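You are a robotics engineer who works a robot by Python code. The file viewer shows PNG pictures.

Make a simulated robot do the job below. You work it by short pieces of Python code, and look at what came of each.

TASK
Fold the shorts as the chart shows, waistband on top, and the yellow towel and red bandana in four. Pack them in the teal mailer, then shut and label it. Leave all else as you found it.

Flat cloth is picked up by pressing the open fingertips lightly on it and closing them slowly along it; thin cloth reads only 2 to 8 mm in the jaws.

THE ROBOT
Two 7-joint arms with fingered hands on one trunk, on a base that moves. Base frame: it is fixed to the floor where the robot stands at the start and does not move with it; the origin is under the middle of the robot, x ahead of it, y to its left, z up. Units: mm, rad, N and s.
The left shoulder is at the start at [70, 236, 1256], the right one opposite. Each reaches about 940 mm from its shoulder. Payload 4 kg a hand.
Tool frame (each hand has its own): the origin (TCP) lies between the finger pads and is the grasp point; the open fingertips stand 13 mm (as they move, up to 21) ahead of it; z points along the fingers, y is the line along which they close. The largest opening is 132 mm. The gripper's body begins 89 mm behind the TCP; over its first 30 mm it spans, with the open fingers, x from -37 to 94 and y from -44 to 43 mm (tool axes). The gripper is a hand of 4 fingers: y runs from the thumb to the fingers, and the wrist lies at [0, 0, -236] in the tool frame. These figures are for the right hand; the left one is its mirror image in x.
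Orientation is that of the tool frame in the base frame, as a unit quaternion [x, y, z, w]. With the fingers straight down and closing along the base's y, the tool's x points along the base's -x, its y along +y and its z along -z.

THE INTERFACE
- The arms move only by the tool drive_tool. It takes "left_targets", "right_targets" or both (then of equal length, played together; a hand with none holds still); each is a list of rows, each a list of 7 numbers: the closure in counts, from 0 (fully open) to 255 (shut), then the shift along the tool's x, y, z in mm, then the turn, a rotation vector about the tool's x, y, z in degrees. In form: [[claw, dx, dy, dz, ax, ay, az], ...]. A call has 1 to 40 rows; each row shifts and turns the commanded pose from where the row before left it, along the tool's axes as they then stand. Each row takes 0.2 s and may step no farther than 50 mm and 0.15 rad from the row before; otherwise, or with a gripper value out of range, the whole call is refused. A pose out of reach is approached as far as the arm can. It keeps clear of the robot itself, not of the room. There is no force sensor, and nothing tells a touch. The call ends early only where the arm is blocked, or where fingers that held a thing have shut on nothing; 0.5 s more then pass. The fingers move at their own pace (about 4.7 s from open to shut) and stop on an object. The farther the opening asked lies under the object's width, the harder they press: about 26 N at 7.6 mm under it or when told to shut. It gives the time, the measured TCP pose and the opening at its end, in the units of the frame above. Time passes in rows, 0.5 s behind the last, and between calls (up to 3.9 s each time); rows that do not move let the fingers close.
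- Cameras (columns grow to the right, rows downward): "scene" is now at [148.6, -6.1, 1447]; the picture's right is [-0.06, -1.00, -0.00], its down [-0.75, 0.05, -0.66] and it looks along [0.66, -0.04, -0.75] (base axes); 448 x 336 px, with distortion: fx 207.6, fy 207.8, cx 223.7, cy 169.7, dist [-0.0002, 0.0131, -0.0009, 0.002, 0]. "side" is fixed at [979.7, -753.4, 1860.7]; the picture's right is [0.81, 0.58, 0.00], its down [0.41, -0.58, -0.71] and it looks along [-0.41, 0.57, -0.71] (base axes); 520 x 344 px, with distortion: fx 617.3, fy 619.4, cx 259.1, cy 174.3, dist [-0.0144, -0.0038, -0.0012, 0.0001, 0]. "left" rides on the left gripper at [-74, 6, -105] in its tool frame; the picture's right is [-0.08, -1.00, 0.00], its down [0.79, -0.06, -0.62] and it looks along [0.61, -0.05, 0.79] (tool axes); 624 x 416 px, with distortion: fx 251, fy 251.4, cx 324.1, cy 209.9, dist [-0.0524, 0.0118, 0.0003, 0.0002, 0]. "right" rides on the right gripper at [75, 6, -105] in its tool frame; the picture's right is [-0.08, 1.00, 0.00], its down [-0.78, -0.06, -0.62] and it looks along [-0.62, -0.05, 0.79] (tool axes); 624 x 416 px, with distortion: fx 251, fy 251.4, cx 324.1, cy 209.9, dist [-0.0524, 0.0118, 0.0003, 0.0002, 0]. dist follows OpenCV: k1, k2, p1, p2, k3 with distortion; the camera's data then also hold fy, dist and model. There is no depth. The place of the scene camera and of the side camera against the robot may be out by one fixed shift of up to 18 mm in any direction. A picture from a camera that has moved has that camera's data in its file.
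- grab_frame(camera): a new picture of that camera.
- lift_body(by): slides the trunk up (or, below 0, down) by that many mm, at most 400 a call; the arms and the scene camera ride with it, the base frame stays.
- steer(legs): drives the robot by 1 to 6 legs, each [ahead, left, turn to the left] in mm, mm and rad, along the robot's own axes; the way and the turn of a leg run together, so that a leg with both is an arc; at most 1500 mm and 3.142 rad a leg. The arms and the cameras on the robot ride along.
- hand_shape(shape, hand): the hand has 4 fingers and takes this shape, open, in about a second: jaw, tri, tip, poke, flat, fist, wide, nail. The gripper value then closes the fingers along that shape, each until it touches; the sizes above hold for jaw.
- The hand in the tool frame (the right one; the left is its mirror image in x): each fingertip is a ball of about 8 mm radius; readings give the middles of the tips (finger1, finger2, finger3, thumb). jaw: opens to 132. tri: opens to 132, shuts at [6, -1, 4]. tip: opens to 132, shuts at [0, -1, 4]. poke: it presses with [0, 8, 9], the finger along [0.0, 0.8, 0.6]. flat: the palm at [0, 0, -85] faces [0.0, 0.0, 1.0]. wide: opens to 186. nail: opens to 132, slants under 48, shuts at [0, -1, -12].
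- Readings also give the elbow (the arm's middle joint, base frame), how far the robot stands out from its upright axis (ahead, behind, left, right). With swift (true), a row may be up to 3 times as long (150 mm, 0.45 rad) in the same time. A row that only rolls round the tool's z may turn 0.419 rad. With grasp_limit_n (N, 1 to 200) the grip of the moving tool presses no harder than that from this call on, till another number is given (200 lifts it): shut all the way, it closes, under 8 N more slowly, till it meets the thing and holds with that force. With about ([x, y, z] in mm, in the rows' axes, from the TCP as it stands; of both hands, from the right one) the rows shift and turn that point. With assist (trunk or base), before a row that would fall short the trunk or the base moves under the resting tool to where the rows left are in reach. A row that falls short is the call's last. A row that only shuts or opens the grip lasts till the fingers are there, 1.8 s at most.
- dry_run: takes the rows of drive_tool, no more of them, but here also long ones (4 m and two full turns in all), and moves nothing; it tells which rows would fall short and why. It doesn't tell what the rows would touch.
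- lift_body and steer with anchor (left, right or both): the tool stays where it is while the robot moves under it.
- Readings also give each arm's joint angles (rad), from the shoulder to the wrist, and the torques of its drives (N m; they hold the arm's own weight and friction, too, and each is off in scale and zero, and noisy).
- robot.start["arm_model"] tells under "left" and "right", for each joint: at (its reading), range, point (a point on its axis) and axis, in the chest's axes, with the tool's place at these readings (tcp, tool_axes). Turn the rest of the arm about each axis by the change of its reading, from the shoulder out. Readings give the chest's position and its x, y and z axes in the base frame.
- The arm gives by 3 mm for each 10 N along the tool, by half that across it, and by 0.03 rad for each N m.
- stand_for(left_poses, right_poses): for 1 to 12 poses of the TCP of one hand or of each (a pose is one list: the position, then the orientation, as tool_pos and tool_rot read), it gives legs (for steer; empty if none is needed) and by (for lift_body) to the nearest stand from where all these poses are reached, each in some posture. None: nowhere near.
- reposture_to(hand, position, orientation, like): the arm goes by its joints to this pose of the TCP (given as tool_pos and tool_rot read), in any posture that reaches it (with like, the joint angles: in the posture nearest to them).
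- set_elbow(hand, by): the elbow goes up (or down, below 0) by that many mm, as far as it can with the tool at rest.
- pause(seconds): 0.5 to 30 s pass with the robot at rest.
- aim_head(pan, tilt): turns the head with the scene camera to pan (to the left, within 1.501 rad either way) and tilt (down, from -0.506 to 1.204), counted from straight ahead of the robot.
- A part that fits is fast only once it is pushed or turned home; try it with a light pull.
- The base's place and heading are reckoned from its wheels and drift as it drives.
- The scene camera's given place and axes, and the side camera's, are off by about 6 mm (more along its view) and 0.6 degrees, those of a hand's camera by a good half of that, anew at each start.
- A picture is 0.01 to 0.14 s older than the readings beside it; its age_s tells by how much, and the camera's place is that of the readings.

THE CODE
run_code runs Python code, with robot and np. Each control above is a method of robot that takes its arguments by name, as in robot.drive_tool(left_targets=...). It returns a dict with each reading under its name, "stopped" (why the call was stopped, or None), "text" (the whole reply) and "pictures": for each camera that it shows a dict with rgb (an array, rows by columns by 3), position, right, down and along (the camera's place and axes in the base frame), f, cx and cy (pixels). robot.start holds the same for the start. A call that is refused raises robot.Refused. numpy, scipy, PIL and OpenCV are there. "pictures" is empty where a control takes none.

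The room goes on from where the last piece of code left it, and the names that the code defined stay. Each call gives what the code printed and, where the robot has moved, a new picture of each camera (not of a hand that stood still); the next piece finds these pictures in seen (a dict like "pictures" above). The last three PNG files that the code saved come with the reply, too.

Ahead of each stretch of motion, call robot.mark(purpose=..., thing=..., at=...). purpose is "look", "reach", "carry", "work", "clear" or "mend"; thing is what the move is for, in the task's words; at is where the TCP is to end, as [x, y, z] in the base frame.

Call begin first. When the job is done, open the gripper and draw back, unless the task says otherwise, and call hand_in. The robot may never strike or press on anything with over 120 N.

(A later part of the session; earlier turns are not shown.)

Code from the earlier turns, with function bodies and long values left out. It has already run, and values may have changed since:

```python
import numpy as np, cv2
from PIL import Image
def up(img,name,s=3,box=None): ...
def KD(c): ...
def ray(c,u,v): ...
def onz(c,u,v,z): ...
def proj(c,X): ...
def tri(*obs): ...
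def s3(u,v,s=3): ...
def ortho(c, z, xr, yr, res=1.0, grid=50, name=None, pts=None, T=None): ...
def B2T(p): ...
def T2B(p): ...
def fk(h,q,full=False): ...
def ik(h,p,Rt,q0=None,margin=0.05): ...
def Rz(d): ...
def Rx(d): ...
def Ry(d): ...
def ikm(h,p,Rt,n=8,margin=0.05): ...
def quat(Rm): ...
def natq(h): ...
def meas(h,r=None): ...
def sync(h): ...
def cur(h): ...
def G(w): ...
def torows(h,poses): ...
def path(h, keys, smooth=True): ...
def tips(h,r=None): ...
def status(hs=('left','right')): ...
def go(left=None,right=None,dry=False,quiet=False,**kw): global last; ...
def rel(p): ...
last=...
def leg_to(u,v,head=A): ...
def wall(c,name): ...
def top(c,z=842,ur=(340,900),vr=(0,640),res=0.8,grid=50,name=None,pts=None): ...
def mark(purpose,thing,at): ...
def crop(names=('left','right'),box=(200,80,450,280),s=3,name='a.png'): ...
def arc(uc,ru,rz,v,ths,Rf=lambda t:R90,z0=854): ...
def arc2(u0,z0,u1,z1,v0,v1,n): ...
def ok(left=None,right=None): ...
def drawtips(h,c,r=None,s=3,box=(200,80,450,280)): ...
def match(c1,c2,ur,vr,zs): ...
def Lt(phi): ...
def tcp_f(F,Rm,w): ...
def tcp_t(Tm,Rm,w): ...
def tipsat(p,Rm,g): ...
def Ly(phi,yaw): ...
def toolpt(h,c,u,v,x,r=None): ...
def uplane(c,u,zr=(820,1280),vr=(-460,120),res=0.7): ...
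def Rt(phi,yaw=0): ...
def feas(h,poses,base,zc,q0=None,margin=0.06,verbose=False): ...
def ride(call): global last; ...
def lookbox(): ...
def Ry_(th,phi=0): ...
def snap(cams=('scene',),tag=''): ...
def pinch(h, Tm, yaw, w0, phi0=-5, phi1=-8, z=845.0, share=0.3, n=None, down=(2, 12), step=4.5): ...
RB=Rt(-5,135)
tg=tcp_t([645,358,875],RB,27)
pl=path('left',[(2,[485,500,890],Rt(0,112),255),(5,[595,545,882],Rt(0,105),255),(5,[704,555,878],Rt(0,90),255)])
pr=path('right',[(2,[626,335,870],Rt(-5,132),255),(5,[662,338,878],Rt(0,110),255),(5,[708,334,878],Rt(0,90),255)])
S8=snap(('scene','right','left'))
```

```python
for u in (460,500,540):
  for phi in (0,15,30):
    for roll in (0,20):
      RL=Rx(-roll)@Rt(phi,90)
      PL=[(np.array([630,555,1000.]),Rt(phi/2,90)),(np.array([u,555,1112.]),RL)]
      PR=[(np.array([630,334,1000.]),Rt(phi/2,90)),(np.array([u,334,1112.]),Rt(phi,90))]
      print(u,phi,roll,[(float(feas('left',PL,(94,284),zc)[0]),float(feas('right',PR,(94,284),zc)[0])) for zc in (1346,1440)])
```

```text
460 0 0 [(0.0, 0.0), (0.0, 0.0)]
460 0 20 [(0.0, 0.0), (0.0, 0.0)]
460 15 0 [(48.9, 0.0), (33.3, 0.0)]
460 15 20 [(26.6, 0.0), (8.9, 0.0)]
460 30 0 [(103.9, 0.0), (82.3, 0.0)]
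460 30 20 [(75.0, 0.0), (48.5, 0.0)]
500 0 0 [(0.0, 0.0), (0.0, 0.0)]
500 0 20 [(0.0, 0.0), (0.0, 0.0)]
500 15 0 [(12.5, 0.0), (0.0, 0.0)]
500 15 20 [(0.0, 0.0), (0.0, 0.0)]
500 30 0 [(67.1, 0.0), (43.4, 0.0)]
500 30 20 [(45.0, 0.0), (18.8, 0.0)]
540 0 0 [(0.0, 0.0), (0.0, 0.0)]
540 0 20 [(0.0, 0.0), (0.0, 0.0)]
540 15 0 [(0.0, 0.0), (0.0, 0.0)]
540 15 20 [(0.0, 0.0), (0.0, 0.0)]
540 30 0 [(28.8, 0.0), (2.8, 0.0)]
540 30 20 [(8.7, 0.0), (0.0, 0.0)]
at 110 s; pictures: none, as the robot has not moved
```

```python
mark('mend','yellow towel (tucked corner)',[480,334,1118.])
pl=path('left',[(5,[640,553,990],Rt(0,90),255),(7,[482,548,1118],Rt(0,90),255)])
pr=path('right',[(5,[640,328,990],Rt(0,90),255),(7,[480,322,1118],Rt(0,90),255)])
if ok(pl,pr): go(left=pl,right=pr,grasp_limit_n=10)
S8=snap(('scene','side','left','right'))
up(S8['scene']['rgb'],'a.png',5,(40,150,280,336));up(S8['side']['rgb'],'b.png',7,(290,0,440,135))
```

```text
t 113.7 stopped None base [34.3, 297.5, 0.202] chest z 1345.3
left p [ 480.05  546.56 1119.3 ] err [-1.95 -1.44  1.3 ] rot err deg [ 0.07 -0.09 -0.04] w 1.4 g 255.0
   tips [[-22.5, 2.0, 2.5], [0.1, 12.9, 6.2], [22.7, 3.5, 3.3], [-0.1, -6.4, 2.2]] q [2.318, 0.965, -2.129, 2.375, -1.337, 0.332, -0.237] elbow [ 336.8   790.93 1483.  ]
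right p [ 478.84  322.27 1118.  ] err [-1.16  0.27  0.  ] rot err deg [ 0.    0.   -0.11] w 1.3 g 255.0
   tips [[23.0, 2.9, 3.3], [0.2, 12.3, 6.1], [-23.4, 4.2, 3.0], [-0.3, -5.9, 2.4]] q [2.056, 0.113, -1.768, 2.005, -1.237, 0.375, 0.339] elbow [ 475.26   40.65 1502.9 ]
at 114 s; pictures: scene, right, left, side, a.png, b.png
```

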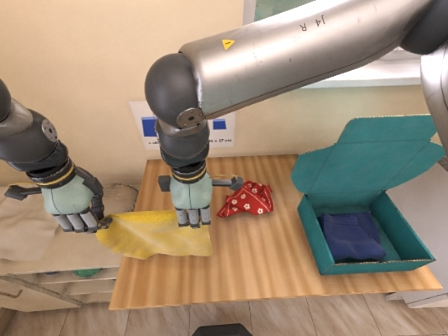

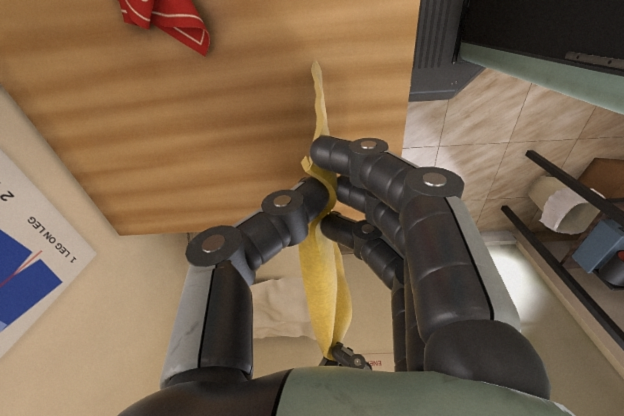

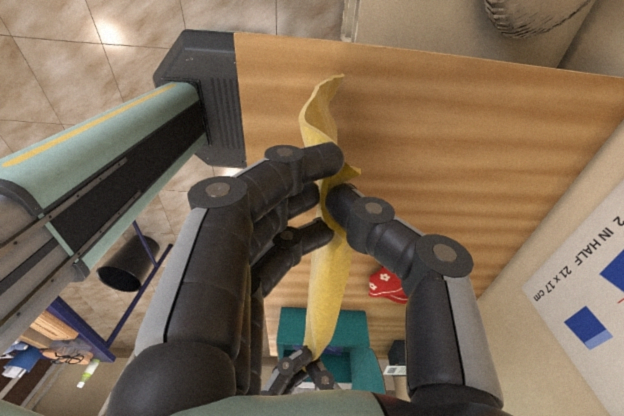

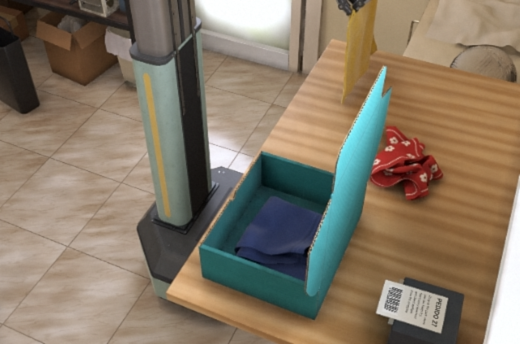

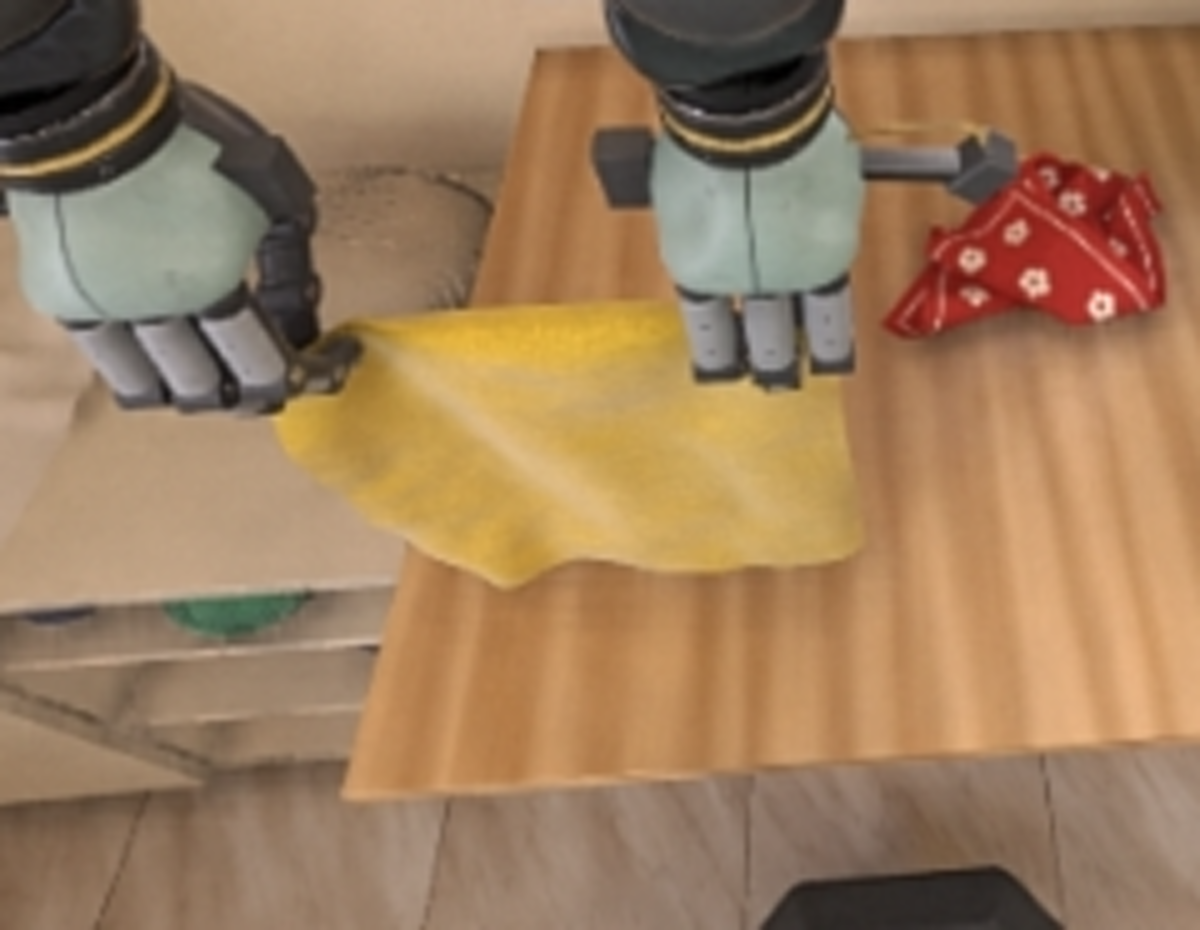

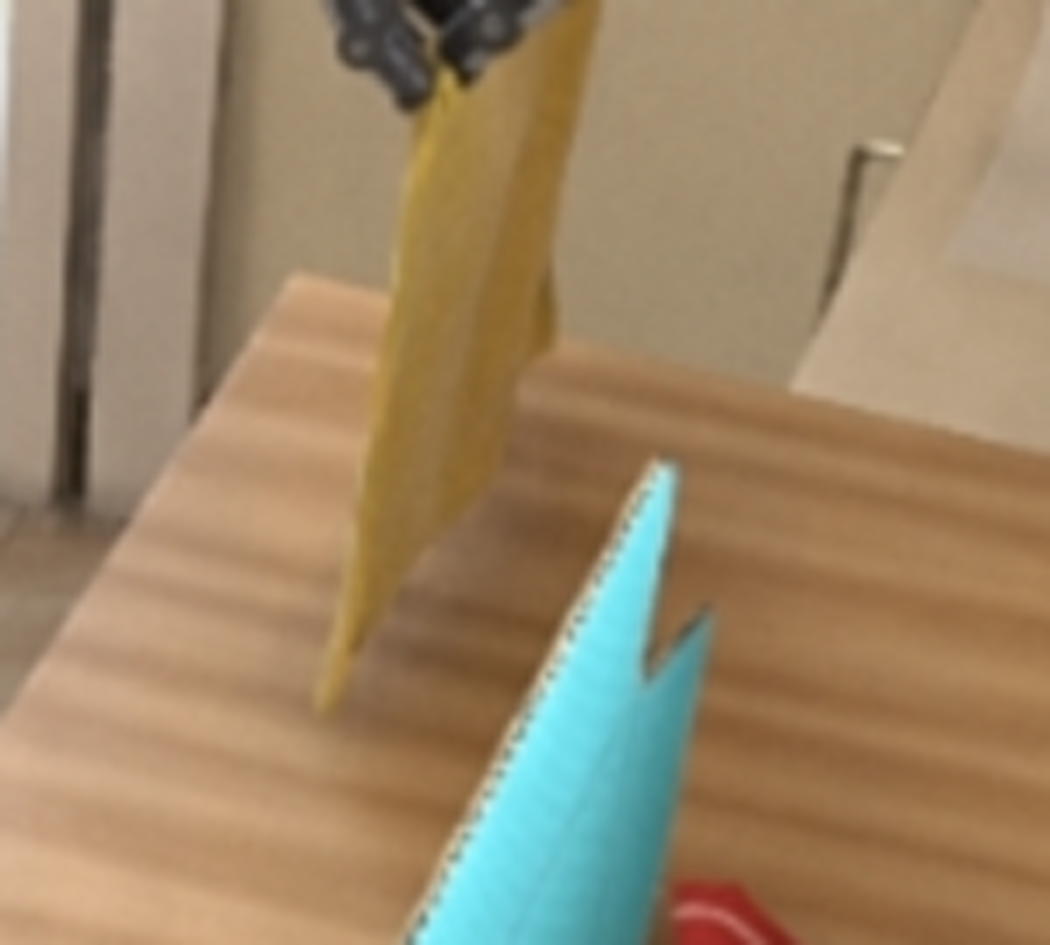

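```python
mark('work','yellow towel (lay out)',[595,212,975.])
def two(keys,sep,Rf=lambda k:Rt(0,90)):
    return [path(h,[(n,[u,v+(sep if h=='left' else 0),z],Rt(phi,90),g) for n,u,v,z,phi,g in keys]) for h in ('left','right')]
pl,pr=two([(5,440,225,1116,0,255),(3,500,212,1090,0,255),(3,560,212,1040,0,255),(4,595,212,975,0,255)],226)
if ok(pl,pr): 
    go(left=pl,right=pr,grasp_limit_n=10)
    S8=snap(('scene','right','left'))
    Image.fromarray(np.hstack([top(S8[c],z=843,ur=(380,680),vr=(140,520),res=0.6,grid=20) for c in ('left','scene','right')])).save('a.png')
```

```text
t 118.4 stopped None base [34.3, 297.6, 0.202] chest z 1345.9
left p [594.42 436.85 975.2 ] err [-0.58 -1.15  0.2 ] rot err deg [ 0.07 -0.09 -0.04] w 1.4 g 255.0
   tips [[-22.5, 2.0, 2.5], [0.1, 12.9, 6.2], [22.7, 3.5, 3.3], [-0.1, -6.4, 2.2]] q [1.883, 0.478, -2.19, 1.868, -1.044, 0.127, -0.234] elbow [ 474.61  657.93 1426.9 ]
right p [595.34 212.42 975.1 ] err [0.34 0.42 0.1 ] rot err deg [-0.07  0.09 -0.11] w 1.3 g 255.0
   tips [[23.0, 2.9, 3.3], [0.2, 12.3, 6.1], [-23.4, 4.2, 3.0], [-0.3, -5.9, 2.4]] q [1.817, 0.298, -2.087, 1.766, -1.094, 0.147, -0.129] elbow [ 497.14  -26.24 1413.9 ]
at 118 s; pictures: scene, right, left, side, a.png
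```

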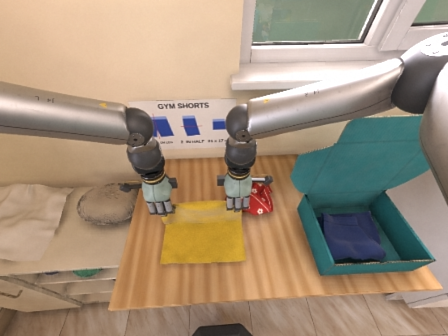

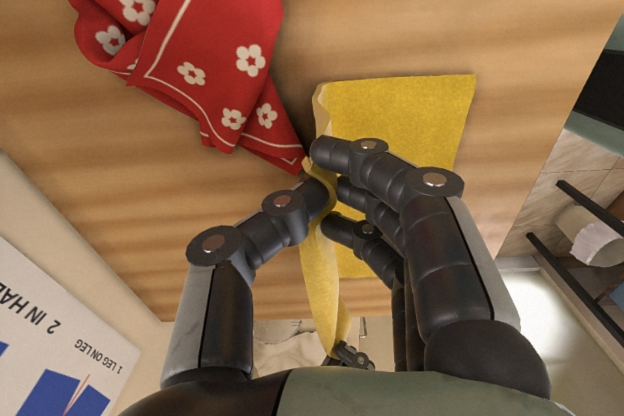

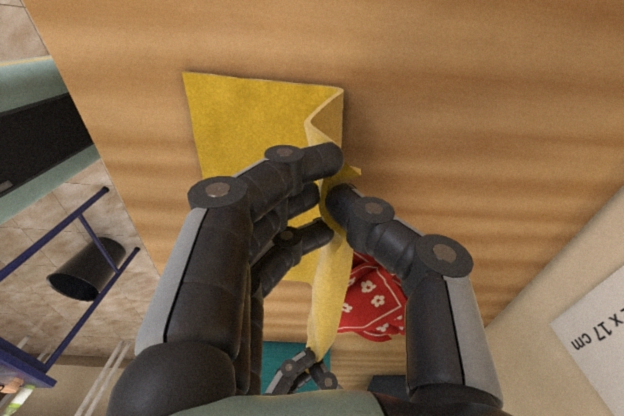

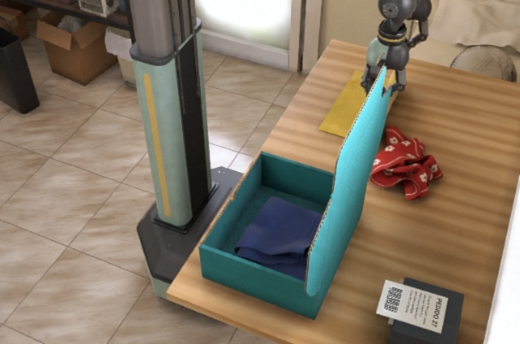

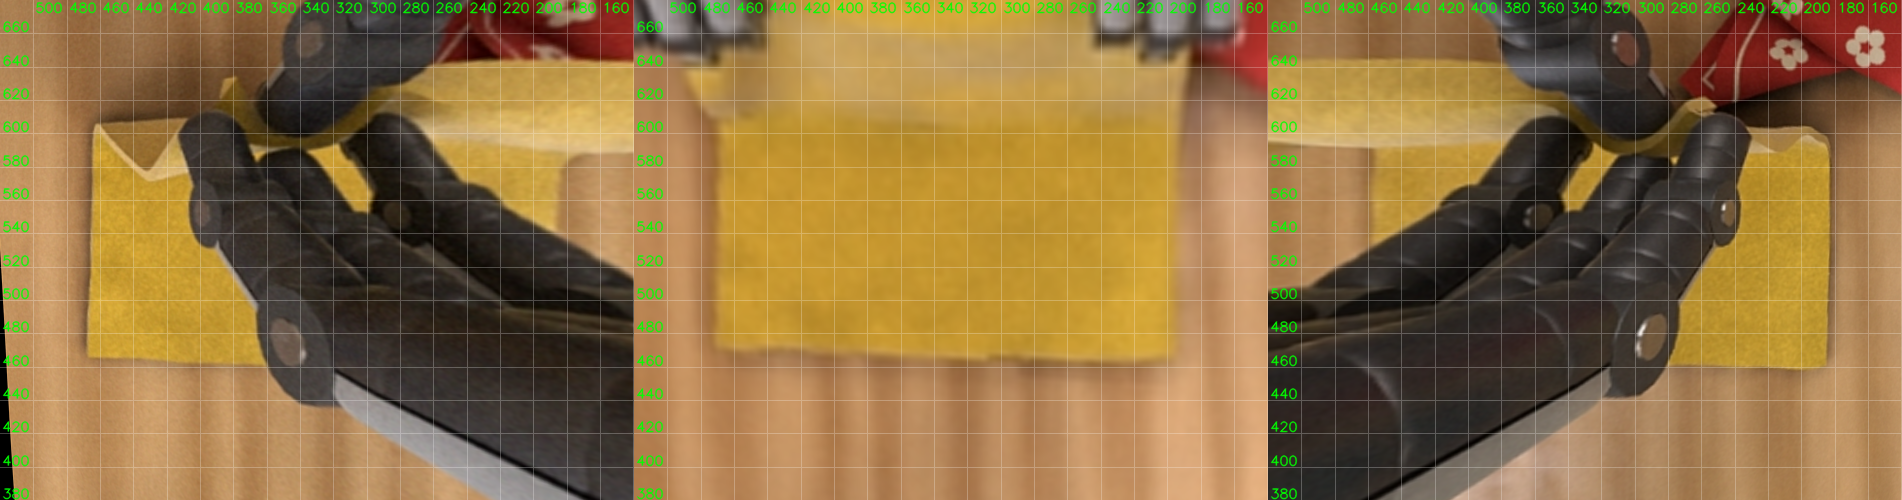

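```python
mark('work','yellow towel (first fold)',[489,212,865.])
pl=path('left',[(3,[560,439,948],Rt(10,90),255),(3,[518,440,905],Rt(22,90),255),(4,[495,440,865],Rt(33,89),255)])
pr=path('right',[(3,[557,212,948],Rt(10,90),255),(3,[513,212,905],Rt(22,90),255),(4,[489,212,865],Rt(33,89),255)])
if ok(pl,pr): 
    go(left=pl,right=pr,grasp_limit_n=10,quiet=True)
    mark('clear','yellow towel',[465,212,868.])
    pl=path('left',[(7,[474,440,868],Rt(12,89),G(32))]);pr=path('right',[(7,[468,212,868],Rt(12,89),G(32))])
    go(left=pl,right=pr)
    S8=snap(('scene','right','left'))
    Image.fromarray(np.hstack([top(S8[c],z=846,ur=(380,680),vr=(140,520),res=0.6,grid=20) for c in ('left','scene','right')])).save('a.png')
```

```text
t 122.9 stopped None base [34.3, 297.5, 0.202] chest z 1346.0
left p [473.88 437.83 868.  ] err [-0.12 -2.17  0.  ] rot err deg [ 0.13 -0.25  0.15] w 30.4 g 193.0
   tips [[-22.8, 24.1, 4.8], [-0.3, 24.9, 5.5], [22.8, 24.6, 4.9], [0.0, -24.9, 3.0]] q [1.473, 0.588, -2.124, 2.203, -1.094, -0.63, -0.054] elbow [ 465.41  691.63 1300.1 ]
right p [468.13 211.83 867.5 ] err [ 0.13 -0.17 -0.5 ] rot err deg [-0.04  0.19 -0.12] w 30.8 g 193.0
   tips [[23.0, 24.0, 5.3], [-0.1, 22.7, 5.3], [-23.5, 24.1, 5.0], [-0.2, -25.1, 3.9]] q [1.573, 0.225, -2.213, 2.117, -1.059, -0.517, 0.271] elbow [ 507.93   -3.98 1328.1 ]
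at 123 s; pictures: scene, right, left, side, a.png
```

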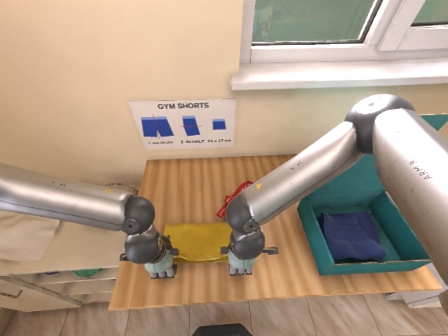

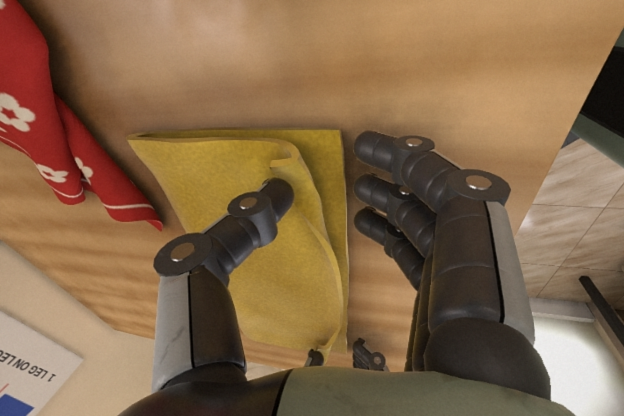

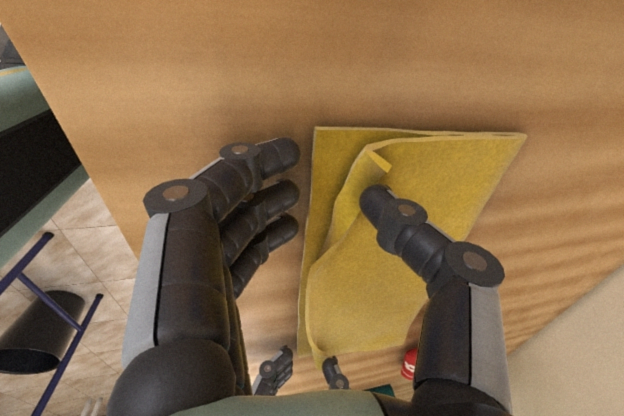

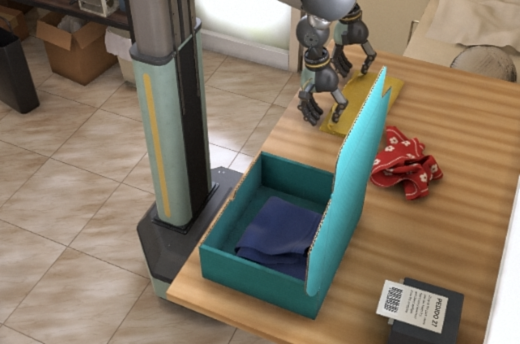

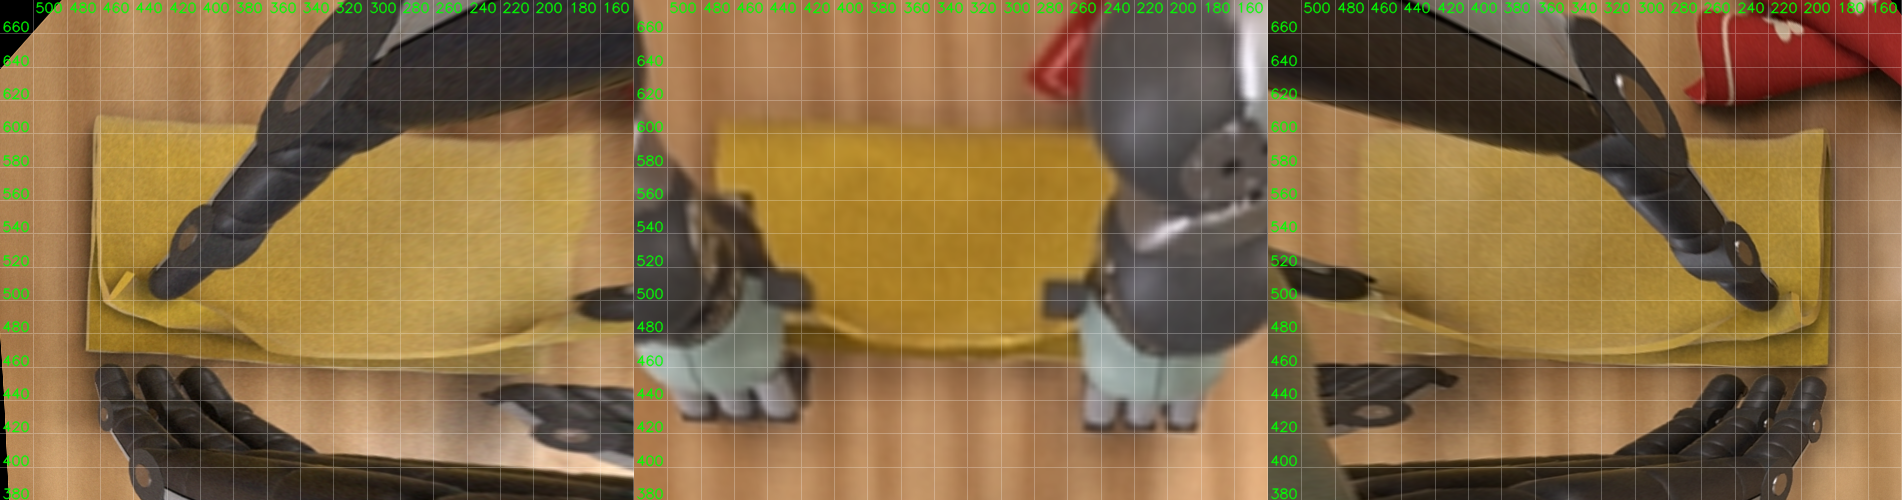

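```python
def stroke(h,pts,yaw,w): return [(tcp_t(p[:3],Rt(p[3],yaw),w),Rt(p[3],yaw),G(w)) for p in pts]
pl=stroke('left',[(499,442,863,5),(491,445,860,-2),(481,447,859,-6),(471,449,858,-8),(461,450,858,-10),(453,450,866,-10),(450,455,890,-10)],89,32)
pr=stroke('right',[(493,210,863,5),(485,208,860,-2),(475,206,859,-6),(465,204,858,-8),(455,203,858,-10),(447,203,866,-10),(444,198,890,-10)],89,32)
if ok(pl,pr):
    go(left=pl,right=pr)
    S8=snap(('scene','right','left'))
    Image.fromarray(np.hstack([top(S8[c],z=846,ur=(380,680),vr=(140,520),res=0.6,grid=20) for c in ('left','scene','right')])).save('a.png')
```

```text
t 125.3 stopped None base [34.3, 297.6, 0.202] chest z 1346.6
left p [424.73 453.92 898.  ] err [-0.77 -1.51  0.13] rot err deg [ 0.13 -0.07  0.1 ] w 31.3 g 193.0
   tips [[-22.8, 24.1, 4.8], [-0.3, 24.9, 5.5], [22.8, 24.6, 4.9], [0.0, -25.8, 3.6]] q [1.543, 0.649, -2.053, 2.161, -1.182, -0.12, -0.124] elbow [ 457.55  708.29 1324.  ]
right p [418.65 198.46 897.7 ] err [-0.85  0.04 -0.17] rot err deg [-0.14  0.04 -0.28] w 31.1 g 193.0
   tips [[23.0, 24.0, 5.3], [-0.7, 23.5, 5.1], [-23.5, 24.1, 5.0], [-0.2, -25.1, 3.9]] q [1.627, 0.351, -2.14, 2.103, -1.04, -0.052, 0.127] elbow [ 499.49  -44.82 1349.  ]
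at 125 s; pictures: scene, right, left, side, a.png
```

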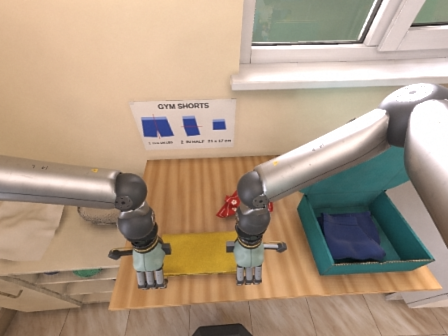

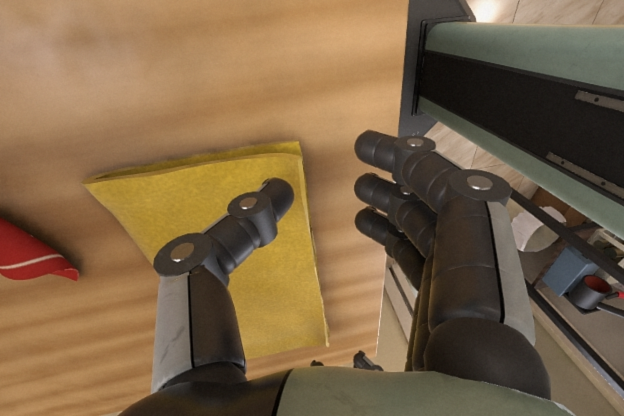

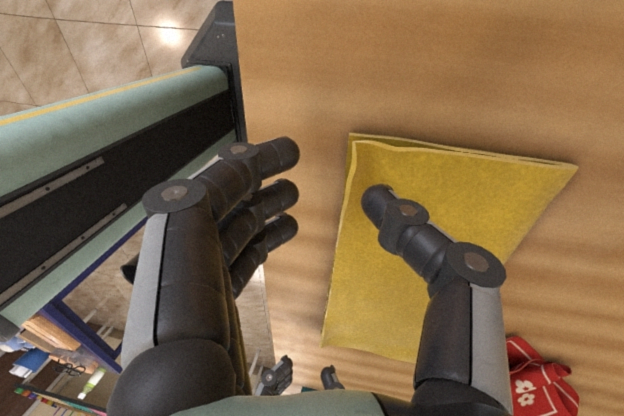

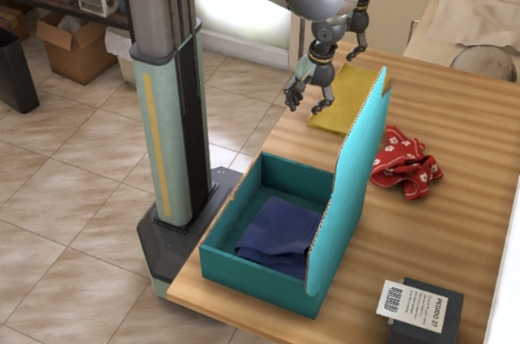

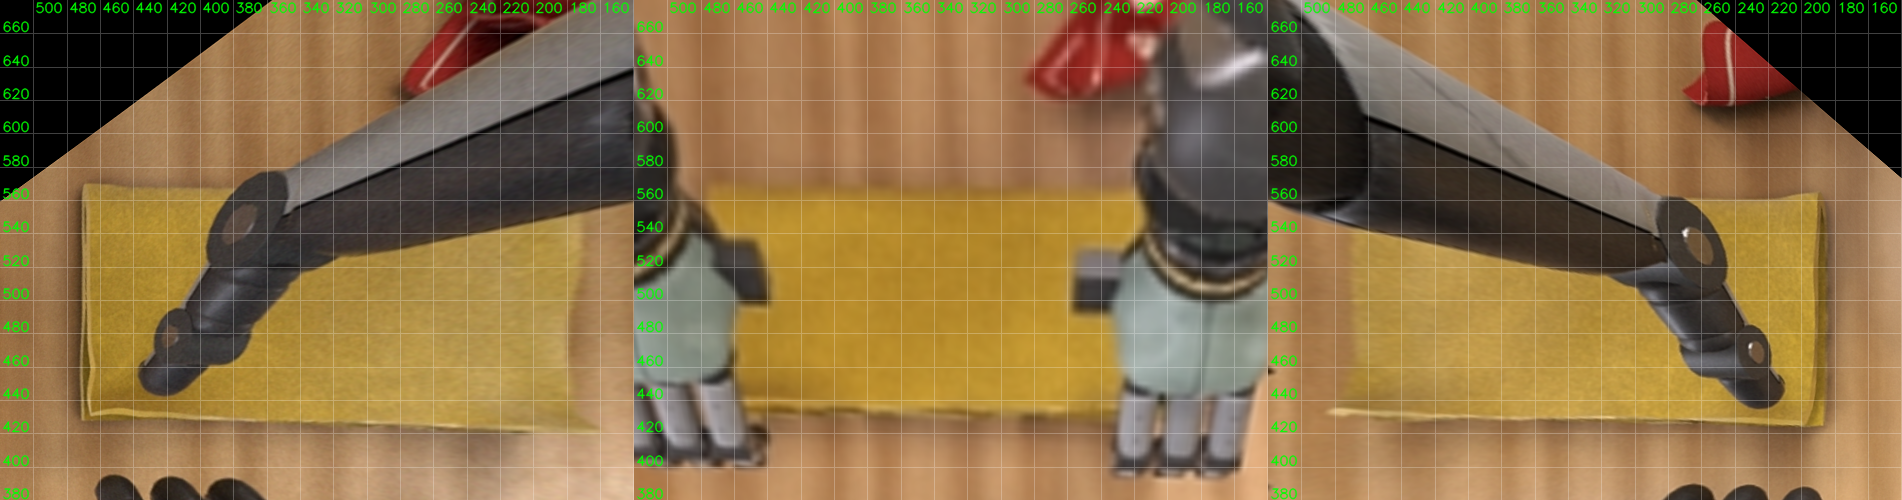

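```python
R8=Rt(-8,179);tg=tcp_t([499,481,872],R8,32)
mark('reach','yellow towel (end)',tg-[0,0,26])
pl=path('left',[(7,[480,470,915],Rt(-8,140),None),(5,tg,R8,G(32))])
pr=path('right',[(5,[450,130,960],Rt(0,65),None),(7,[485,15,1005],Rt(5,15),None)])
if ok(pl,pr): go(left=pl,right=pr)
S8=snap(('left','scene'))
Image.fromarray(np.hstack([top(S8['left'],z=843,ur=(410,590),vr=(380,520),res=0.25,grid=20,pts=tips('left')),top(S8['scene'],z=846,ur=(410,590),vr=(150,400),res=0.25,grid=20)])).save('a.png');print(tips('left'))
```

```text
t 128.3 stopped None base [34.3, 297.6, 0.202] chest z 1346.0
left p [498.59 454.42 879.2 ] err [ 0.02 -1.82  0.19] rot err deg [ 0.05 -0.04  0.24] w 31.3 g 193.0
   tips [[-22.8, 24.1, 4.8], [-0.3, 24.9, 5.5], [22.8, 24.6, 4.9], [0.0, -25.8, 3.6]] q [1.407, 0.806, -1.911, 2.051, -1.073, -0.258, 1.157] elbow [ 421.57  750.74 1292.9 ]
right p [ 483.47   14.92 1005.3 ] err [-1.53 -0.08  0.3 ] rot err deg [-0.07  0.13  0.04] w 31.1 g 193.0
   tips [[23.0, 24.0, 5.3], [-0.7, 23.5, 5.1], [-23.5, 24.1, 5.0], [-0.2, -25.1, 3.9]] q [1.946, 0.913, -2.138, 2.321, -1.302, -0.052, 1.082] elbow [ 387.41 -208.66 1416.1 ]
[[475.47 430.19 877.77]
 [497.96 429.01 877.2 ]
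 [521.06 429.08 877.77]
 [498.93 479.47 872.06]]
at 128 s; pictures: scene, right, left, side, a.png
```

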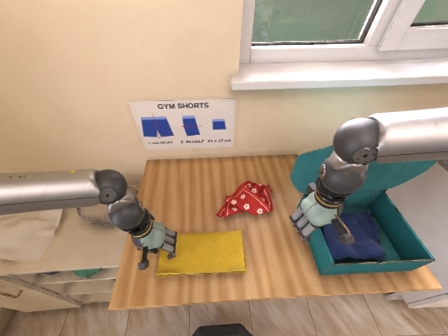

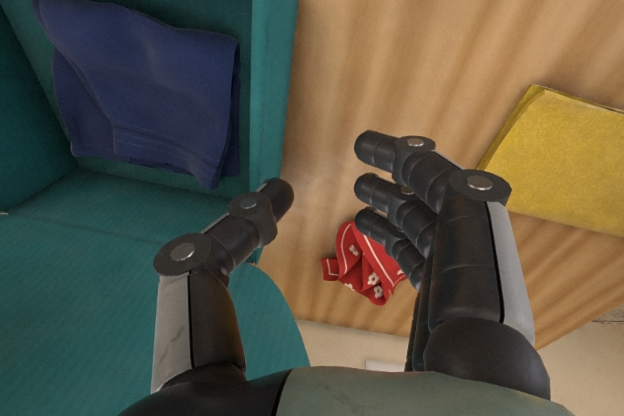

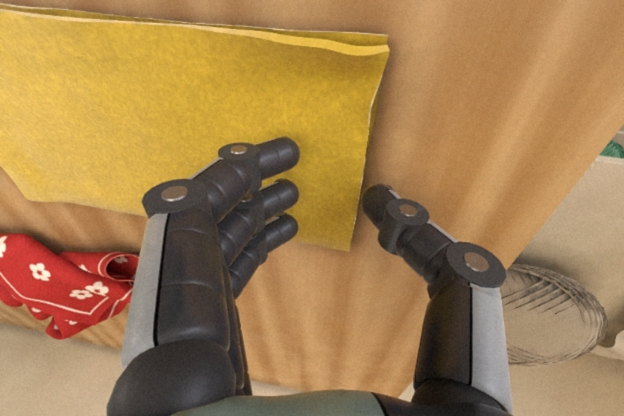

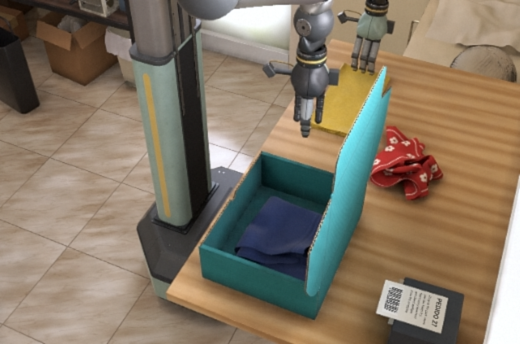

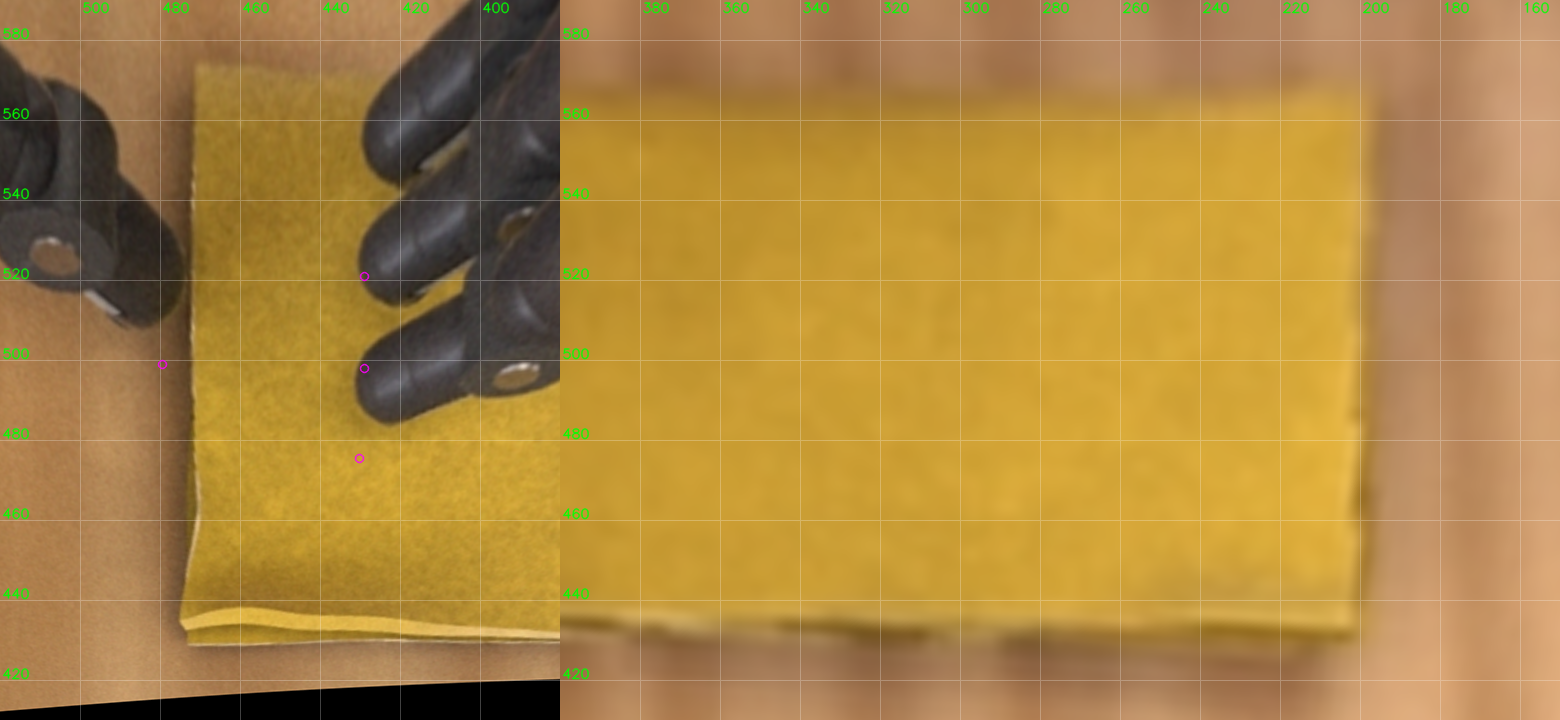

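```python
pl=pinch('left',(500,482.5),179,32,phi0=-6,phi1=-12,z=844.5)
go(left=pl,grasp_limit_n=12);print(tips('left'))
_=crop(('left',),box=(180,0,480,300),s=3.5)
```

```text
t 131.6 stopped None base [34.3, 297.6, 0.202] chest z 1346.5
left p [499.9  449.45 854.6 ] err [ 0.43 -2.93  3.59] rot err deg [-0.13 -0.22  0.18] w 12.8 g 255.0
   tips [[-23.0, 12.2, 3.6], [-0.1, 15.4, 4.8], [23.0, 12.7, 4.0], [0.5, -9.4, 1.0]] q [1.347, 0.834, -1.932, 1.997, -0.944, -0.251, 1.042] elbow [ 410.66  758.13 1280.1 ]
[[476.73 437.09 853.56]
 [499.58 433.39 853.14]
 [522.72 435.87 853.45]
 [500.54 458.42 851.65]]
at 132 s; pictures: scene, left, side, a.png
```

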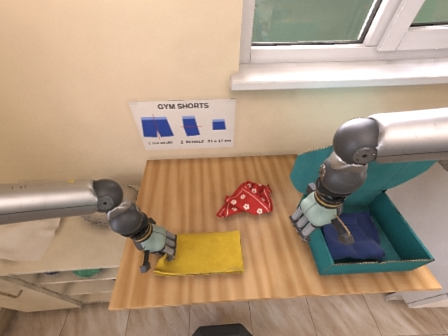

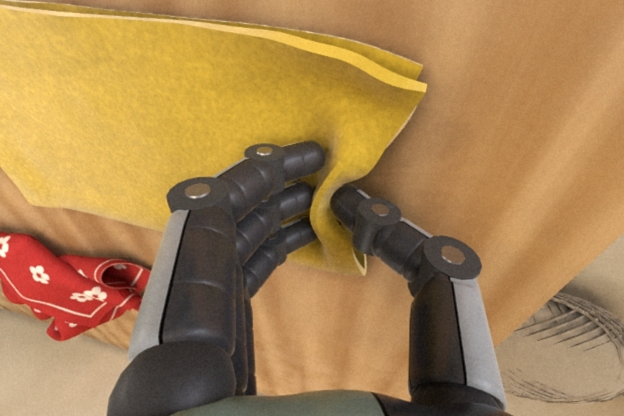

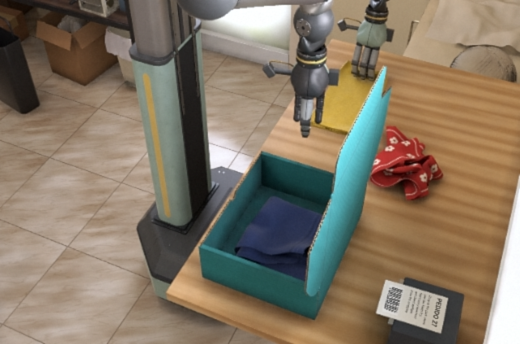

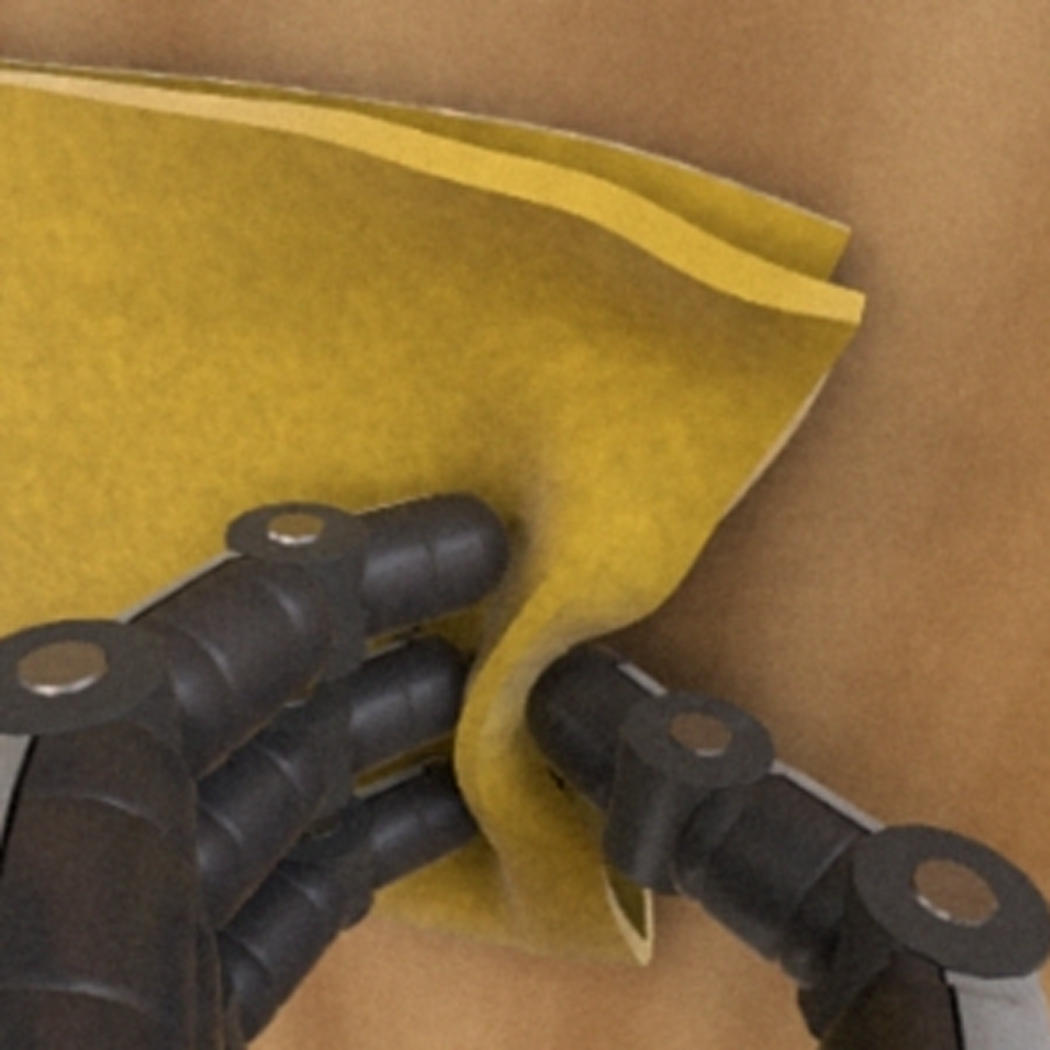

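```python
mark('work','yellow towel (second fold)',[495,231,870.])
for phi in (25,20,15,10):
    pl=path('left',[(2,[499,447,876],Rt(-12,179),255),(3,[498,405,925],Rt(-5,179),255),(3,[497,333,945],Rt(3,179),255),(3,[496,265,918],Rt(phi-8,179),255),(4,[495,232,871],Rt(phi,179),255)])
    if ok(pl):
        print(phi);go(left=pl,grasp_limit_n=10);break
S8=snap(('scene','right','left'))
Image.fromarray(np.hstack([top(S8[c],z=848,ur=(380,620),vr=(140,400),res=0.5,grid=20) for c in ('left','scene','right')])).save('a.png')
```

```text
left hand would fall short: row 15 (row 15: joint 2, 5 at its end (1 is at the shoulder); short by 10.0 mm and 0.035 rad; the last pose is in reach with the trunk moved by -550.0 mm; with assist the robot looks for a place from which the rows are in reach)
left fingertips at the last pose, as now bent (base frame): [[416.0, 314.0, 862.0], [439.0, 316.0, 860.0], [461.0, 322.0, 862.0], [435.0, 335.0, 874.0]]
20
t 135.6 stopped None base [34.3, 297.5, 0.202] chest z 1345.3
left p [494.87 229.83 871.  ] err [-0.13 -2.17  0.  ] rot err deg [-0.13 -0.14  0.  ] w 6.5 g 255.0
   tips [[-23.3, 8.1, 3.7], [0.3, 13.5, 6.4], [22.2, 7.1, 4.1], [0.1, -8.0, 1.3]] q [1.548, -0.389, -2.18, 1.34, -1.323, 0.159, 1.707] elbow [ 475.62  364.52 1320.9 ]
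at 136 s; pictures: scene, left, side, a.png
```

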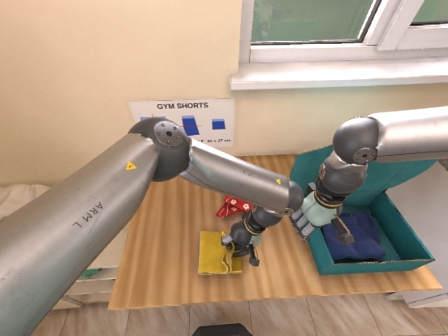

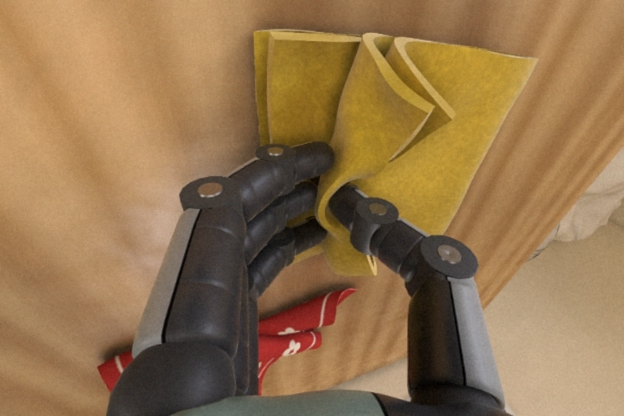

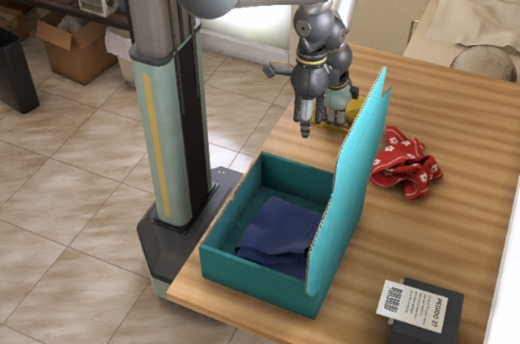

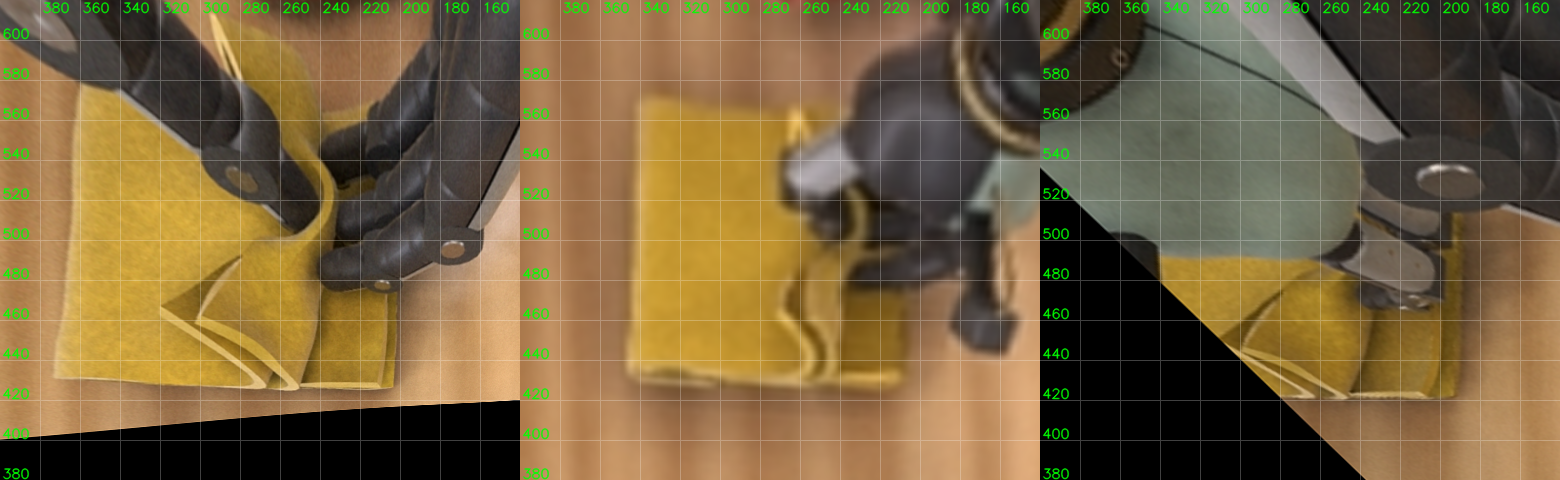

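```python
mark('clear','yellow towel',[495,175,880.])
pl=path('left',[(6,[495,213,873],Rt(10,179),G(32))])
pl+=stroke('left',[(495,230,870,3),(495,220,869,-3),(495,210,868,-8),(495,202,868,-10)],179,32)
if ok(pl): go(left=pl)
```

```text
t 138.1 stopped None base [34.3, 297.6, 0.202] chest z 1346.8
left p [493.99 176.69 875.6 ] err [-0.59 -0.81 -0.27] rot err deg [ 0.31 -0.12  0.03] w 31.9 g 193.0
   tips [[-22.6, 23.8, 4.8], [0.3, 24.5, 5.2], [23.0, 24.1, 4.4], [-0.8, -25.8, 4.2]] q [1.534, -0.04, -2.059, 1.669, -0.918, -0.106, 1.665] elbow [ 509.65  478.98 1320.1 ]
at 138 s; pictures: scene, left, side
```

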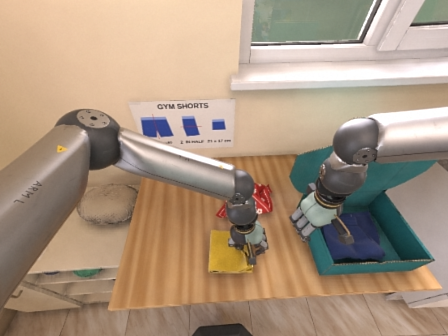

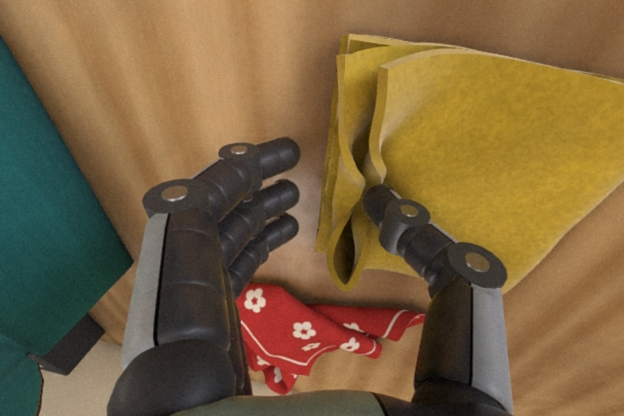

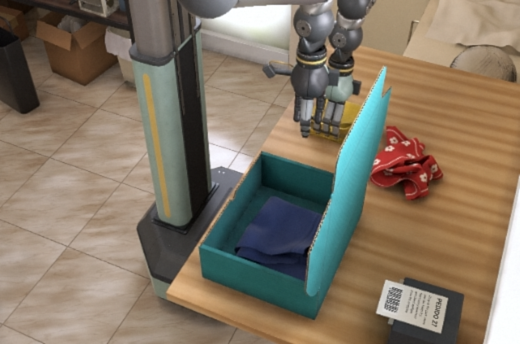

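```python
mark('work','yellow towel (press the edge flat)',[495,168,866.])
pl=stroke('left',[(495,198,863,-10),(495,193,858,-10),(495,190,857,-10),(495,190,857,-10),(495,190,872,-10)],179,32)
go(left=pl,quiet=True)
mark('clear','yellow towel',[520,560,985.])
pl=path('left',[(2,[497,185,930],Rt(-10,179),None),(5,[510,380,975],Rt(-5,165),None),(5,[520,560,985],Rt(0,150),None)])
if ok(pl): go(left=pl)
S8=snap(('scene','right','left','side'))
Image.fromarray(np.hstack([top(S8[c],z=850,ur=(380,620),vr=(120,380),res=0.5,grid=20) for c in ('left','scene','right')])).save('a.png')
up(S8['right']['rgb'],'b.png',5,(440,40,624,260))
```

```text
t 142.6 stopped None base [34.3, 297.6, 0.202] chest z 1346.4
left p [519.02 560.49 984.4 ] err [-0.98  0.49 -0.6 ] rot err deg [-0.11  0.04 -0.11] w 32.8 g 193.0
   tips [[-22.6, 23.8, 4.8], [0.3, 24.5, 5.2], [23.0, 24.1, 4.4], [0.3, -25.8, 3.2]] q [1.92, 0.935, -2.189, 2.155, -1.182, -0.009, 0.632] elbow [ 383.68  785.02 1407.  ]
at 143 s; pictures: scene, left, side, a.png, b.png
```

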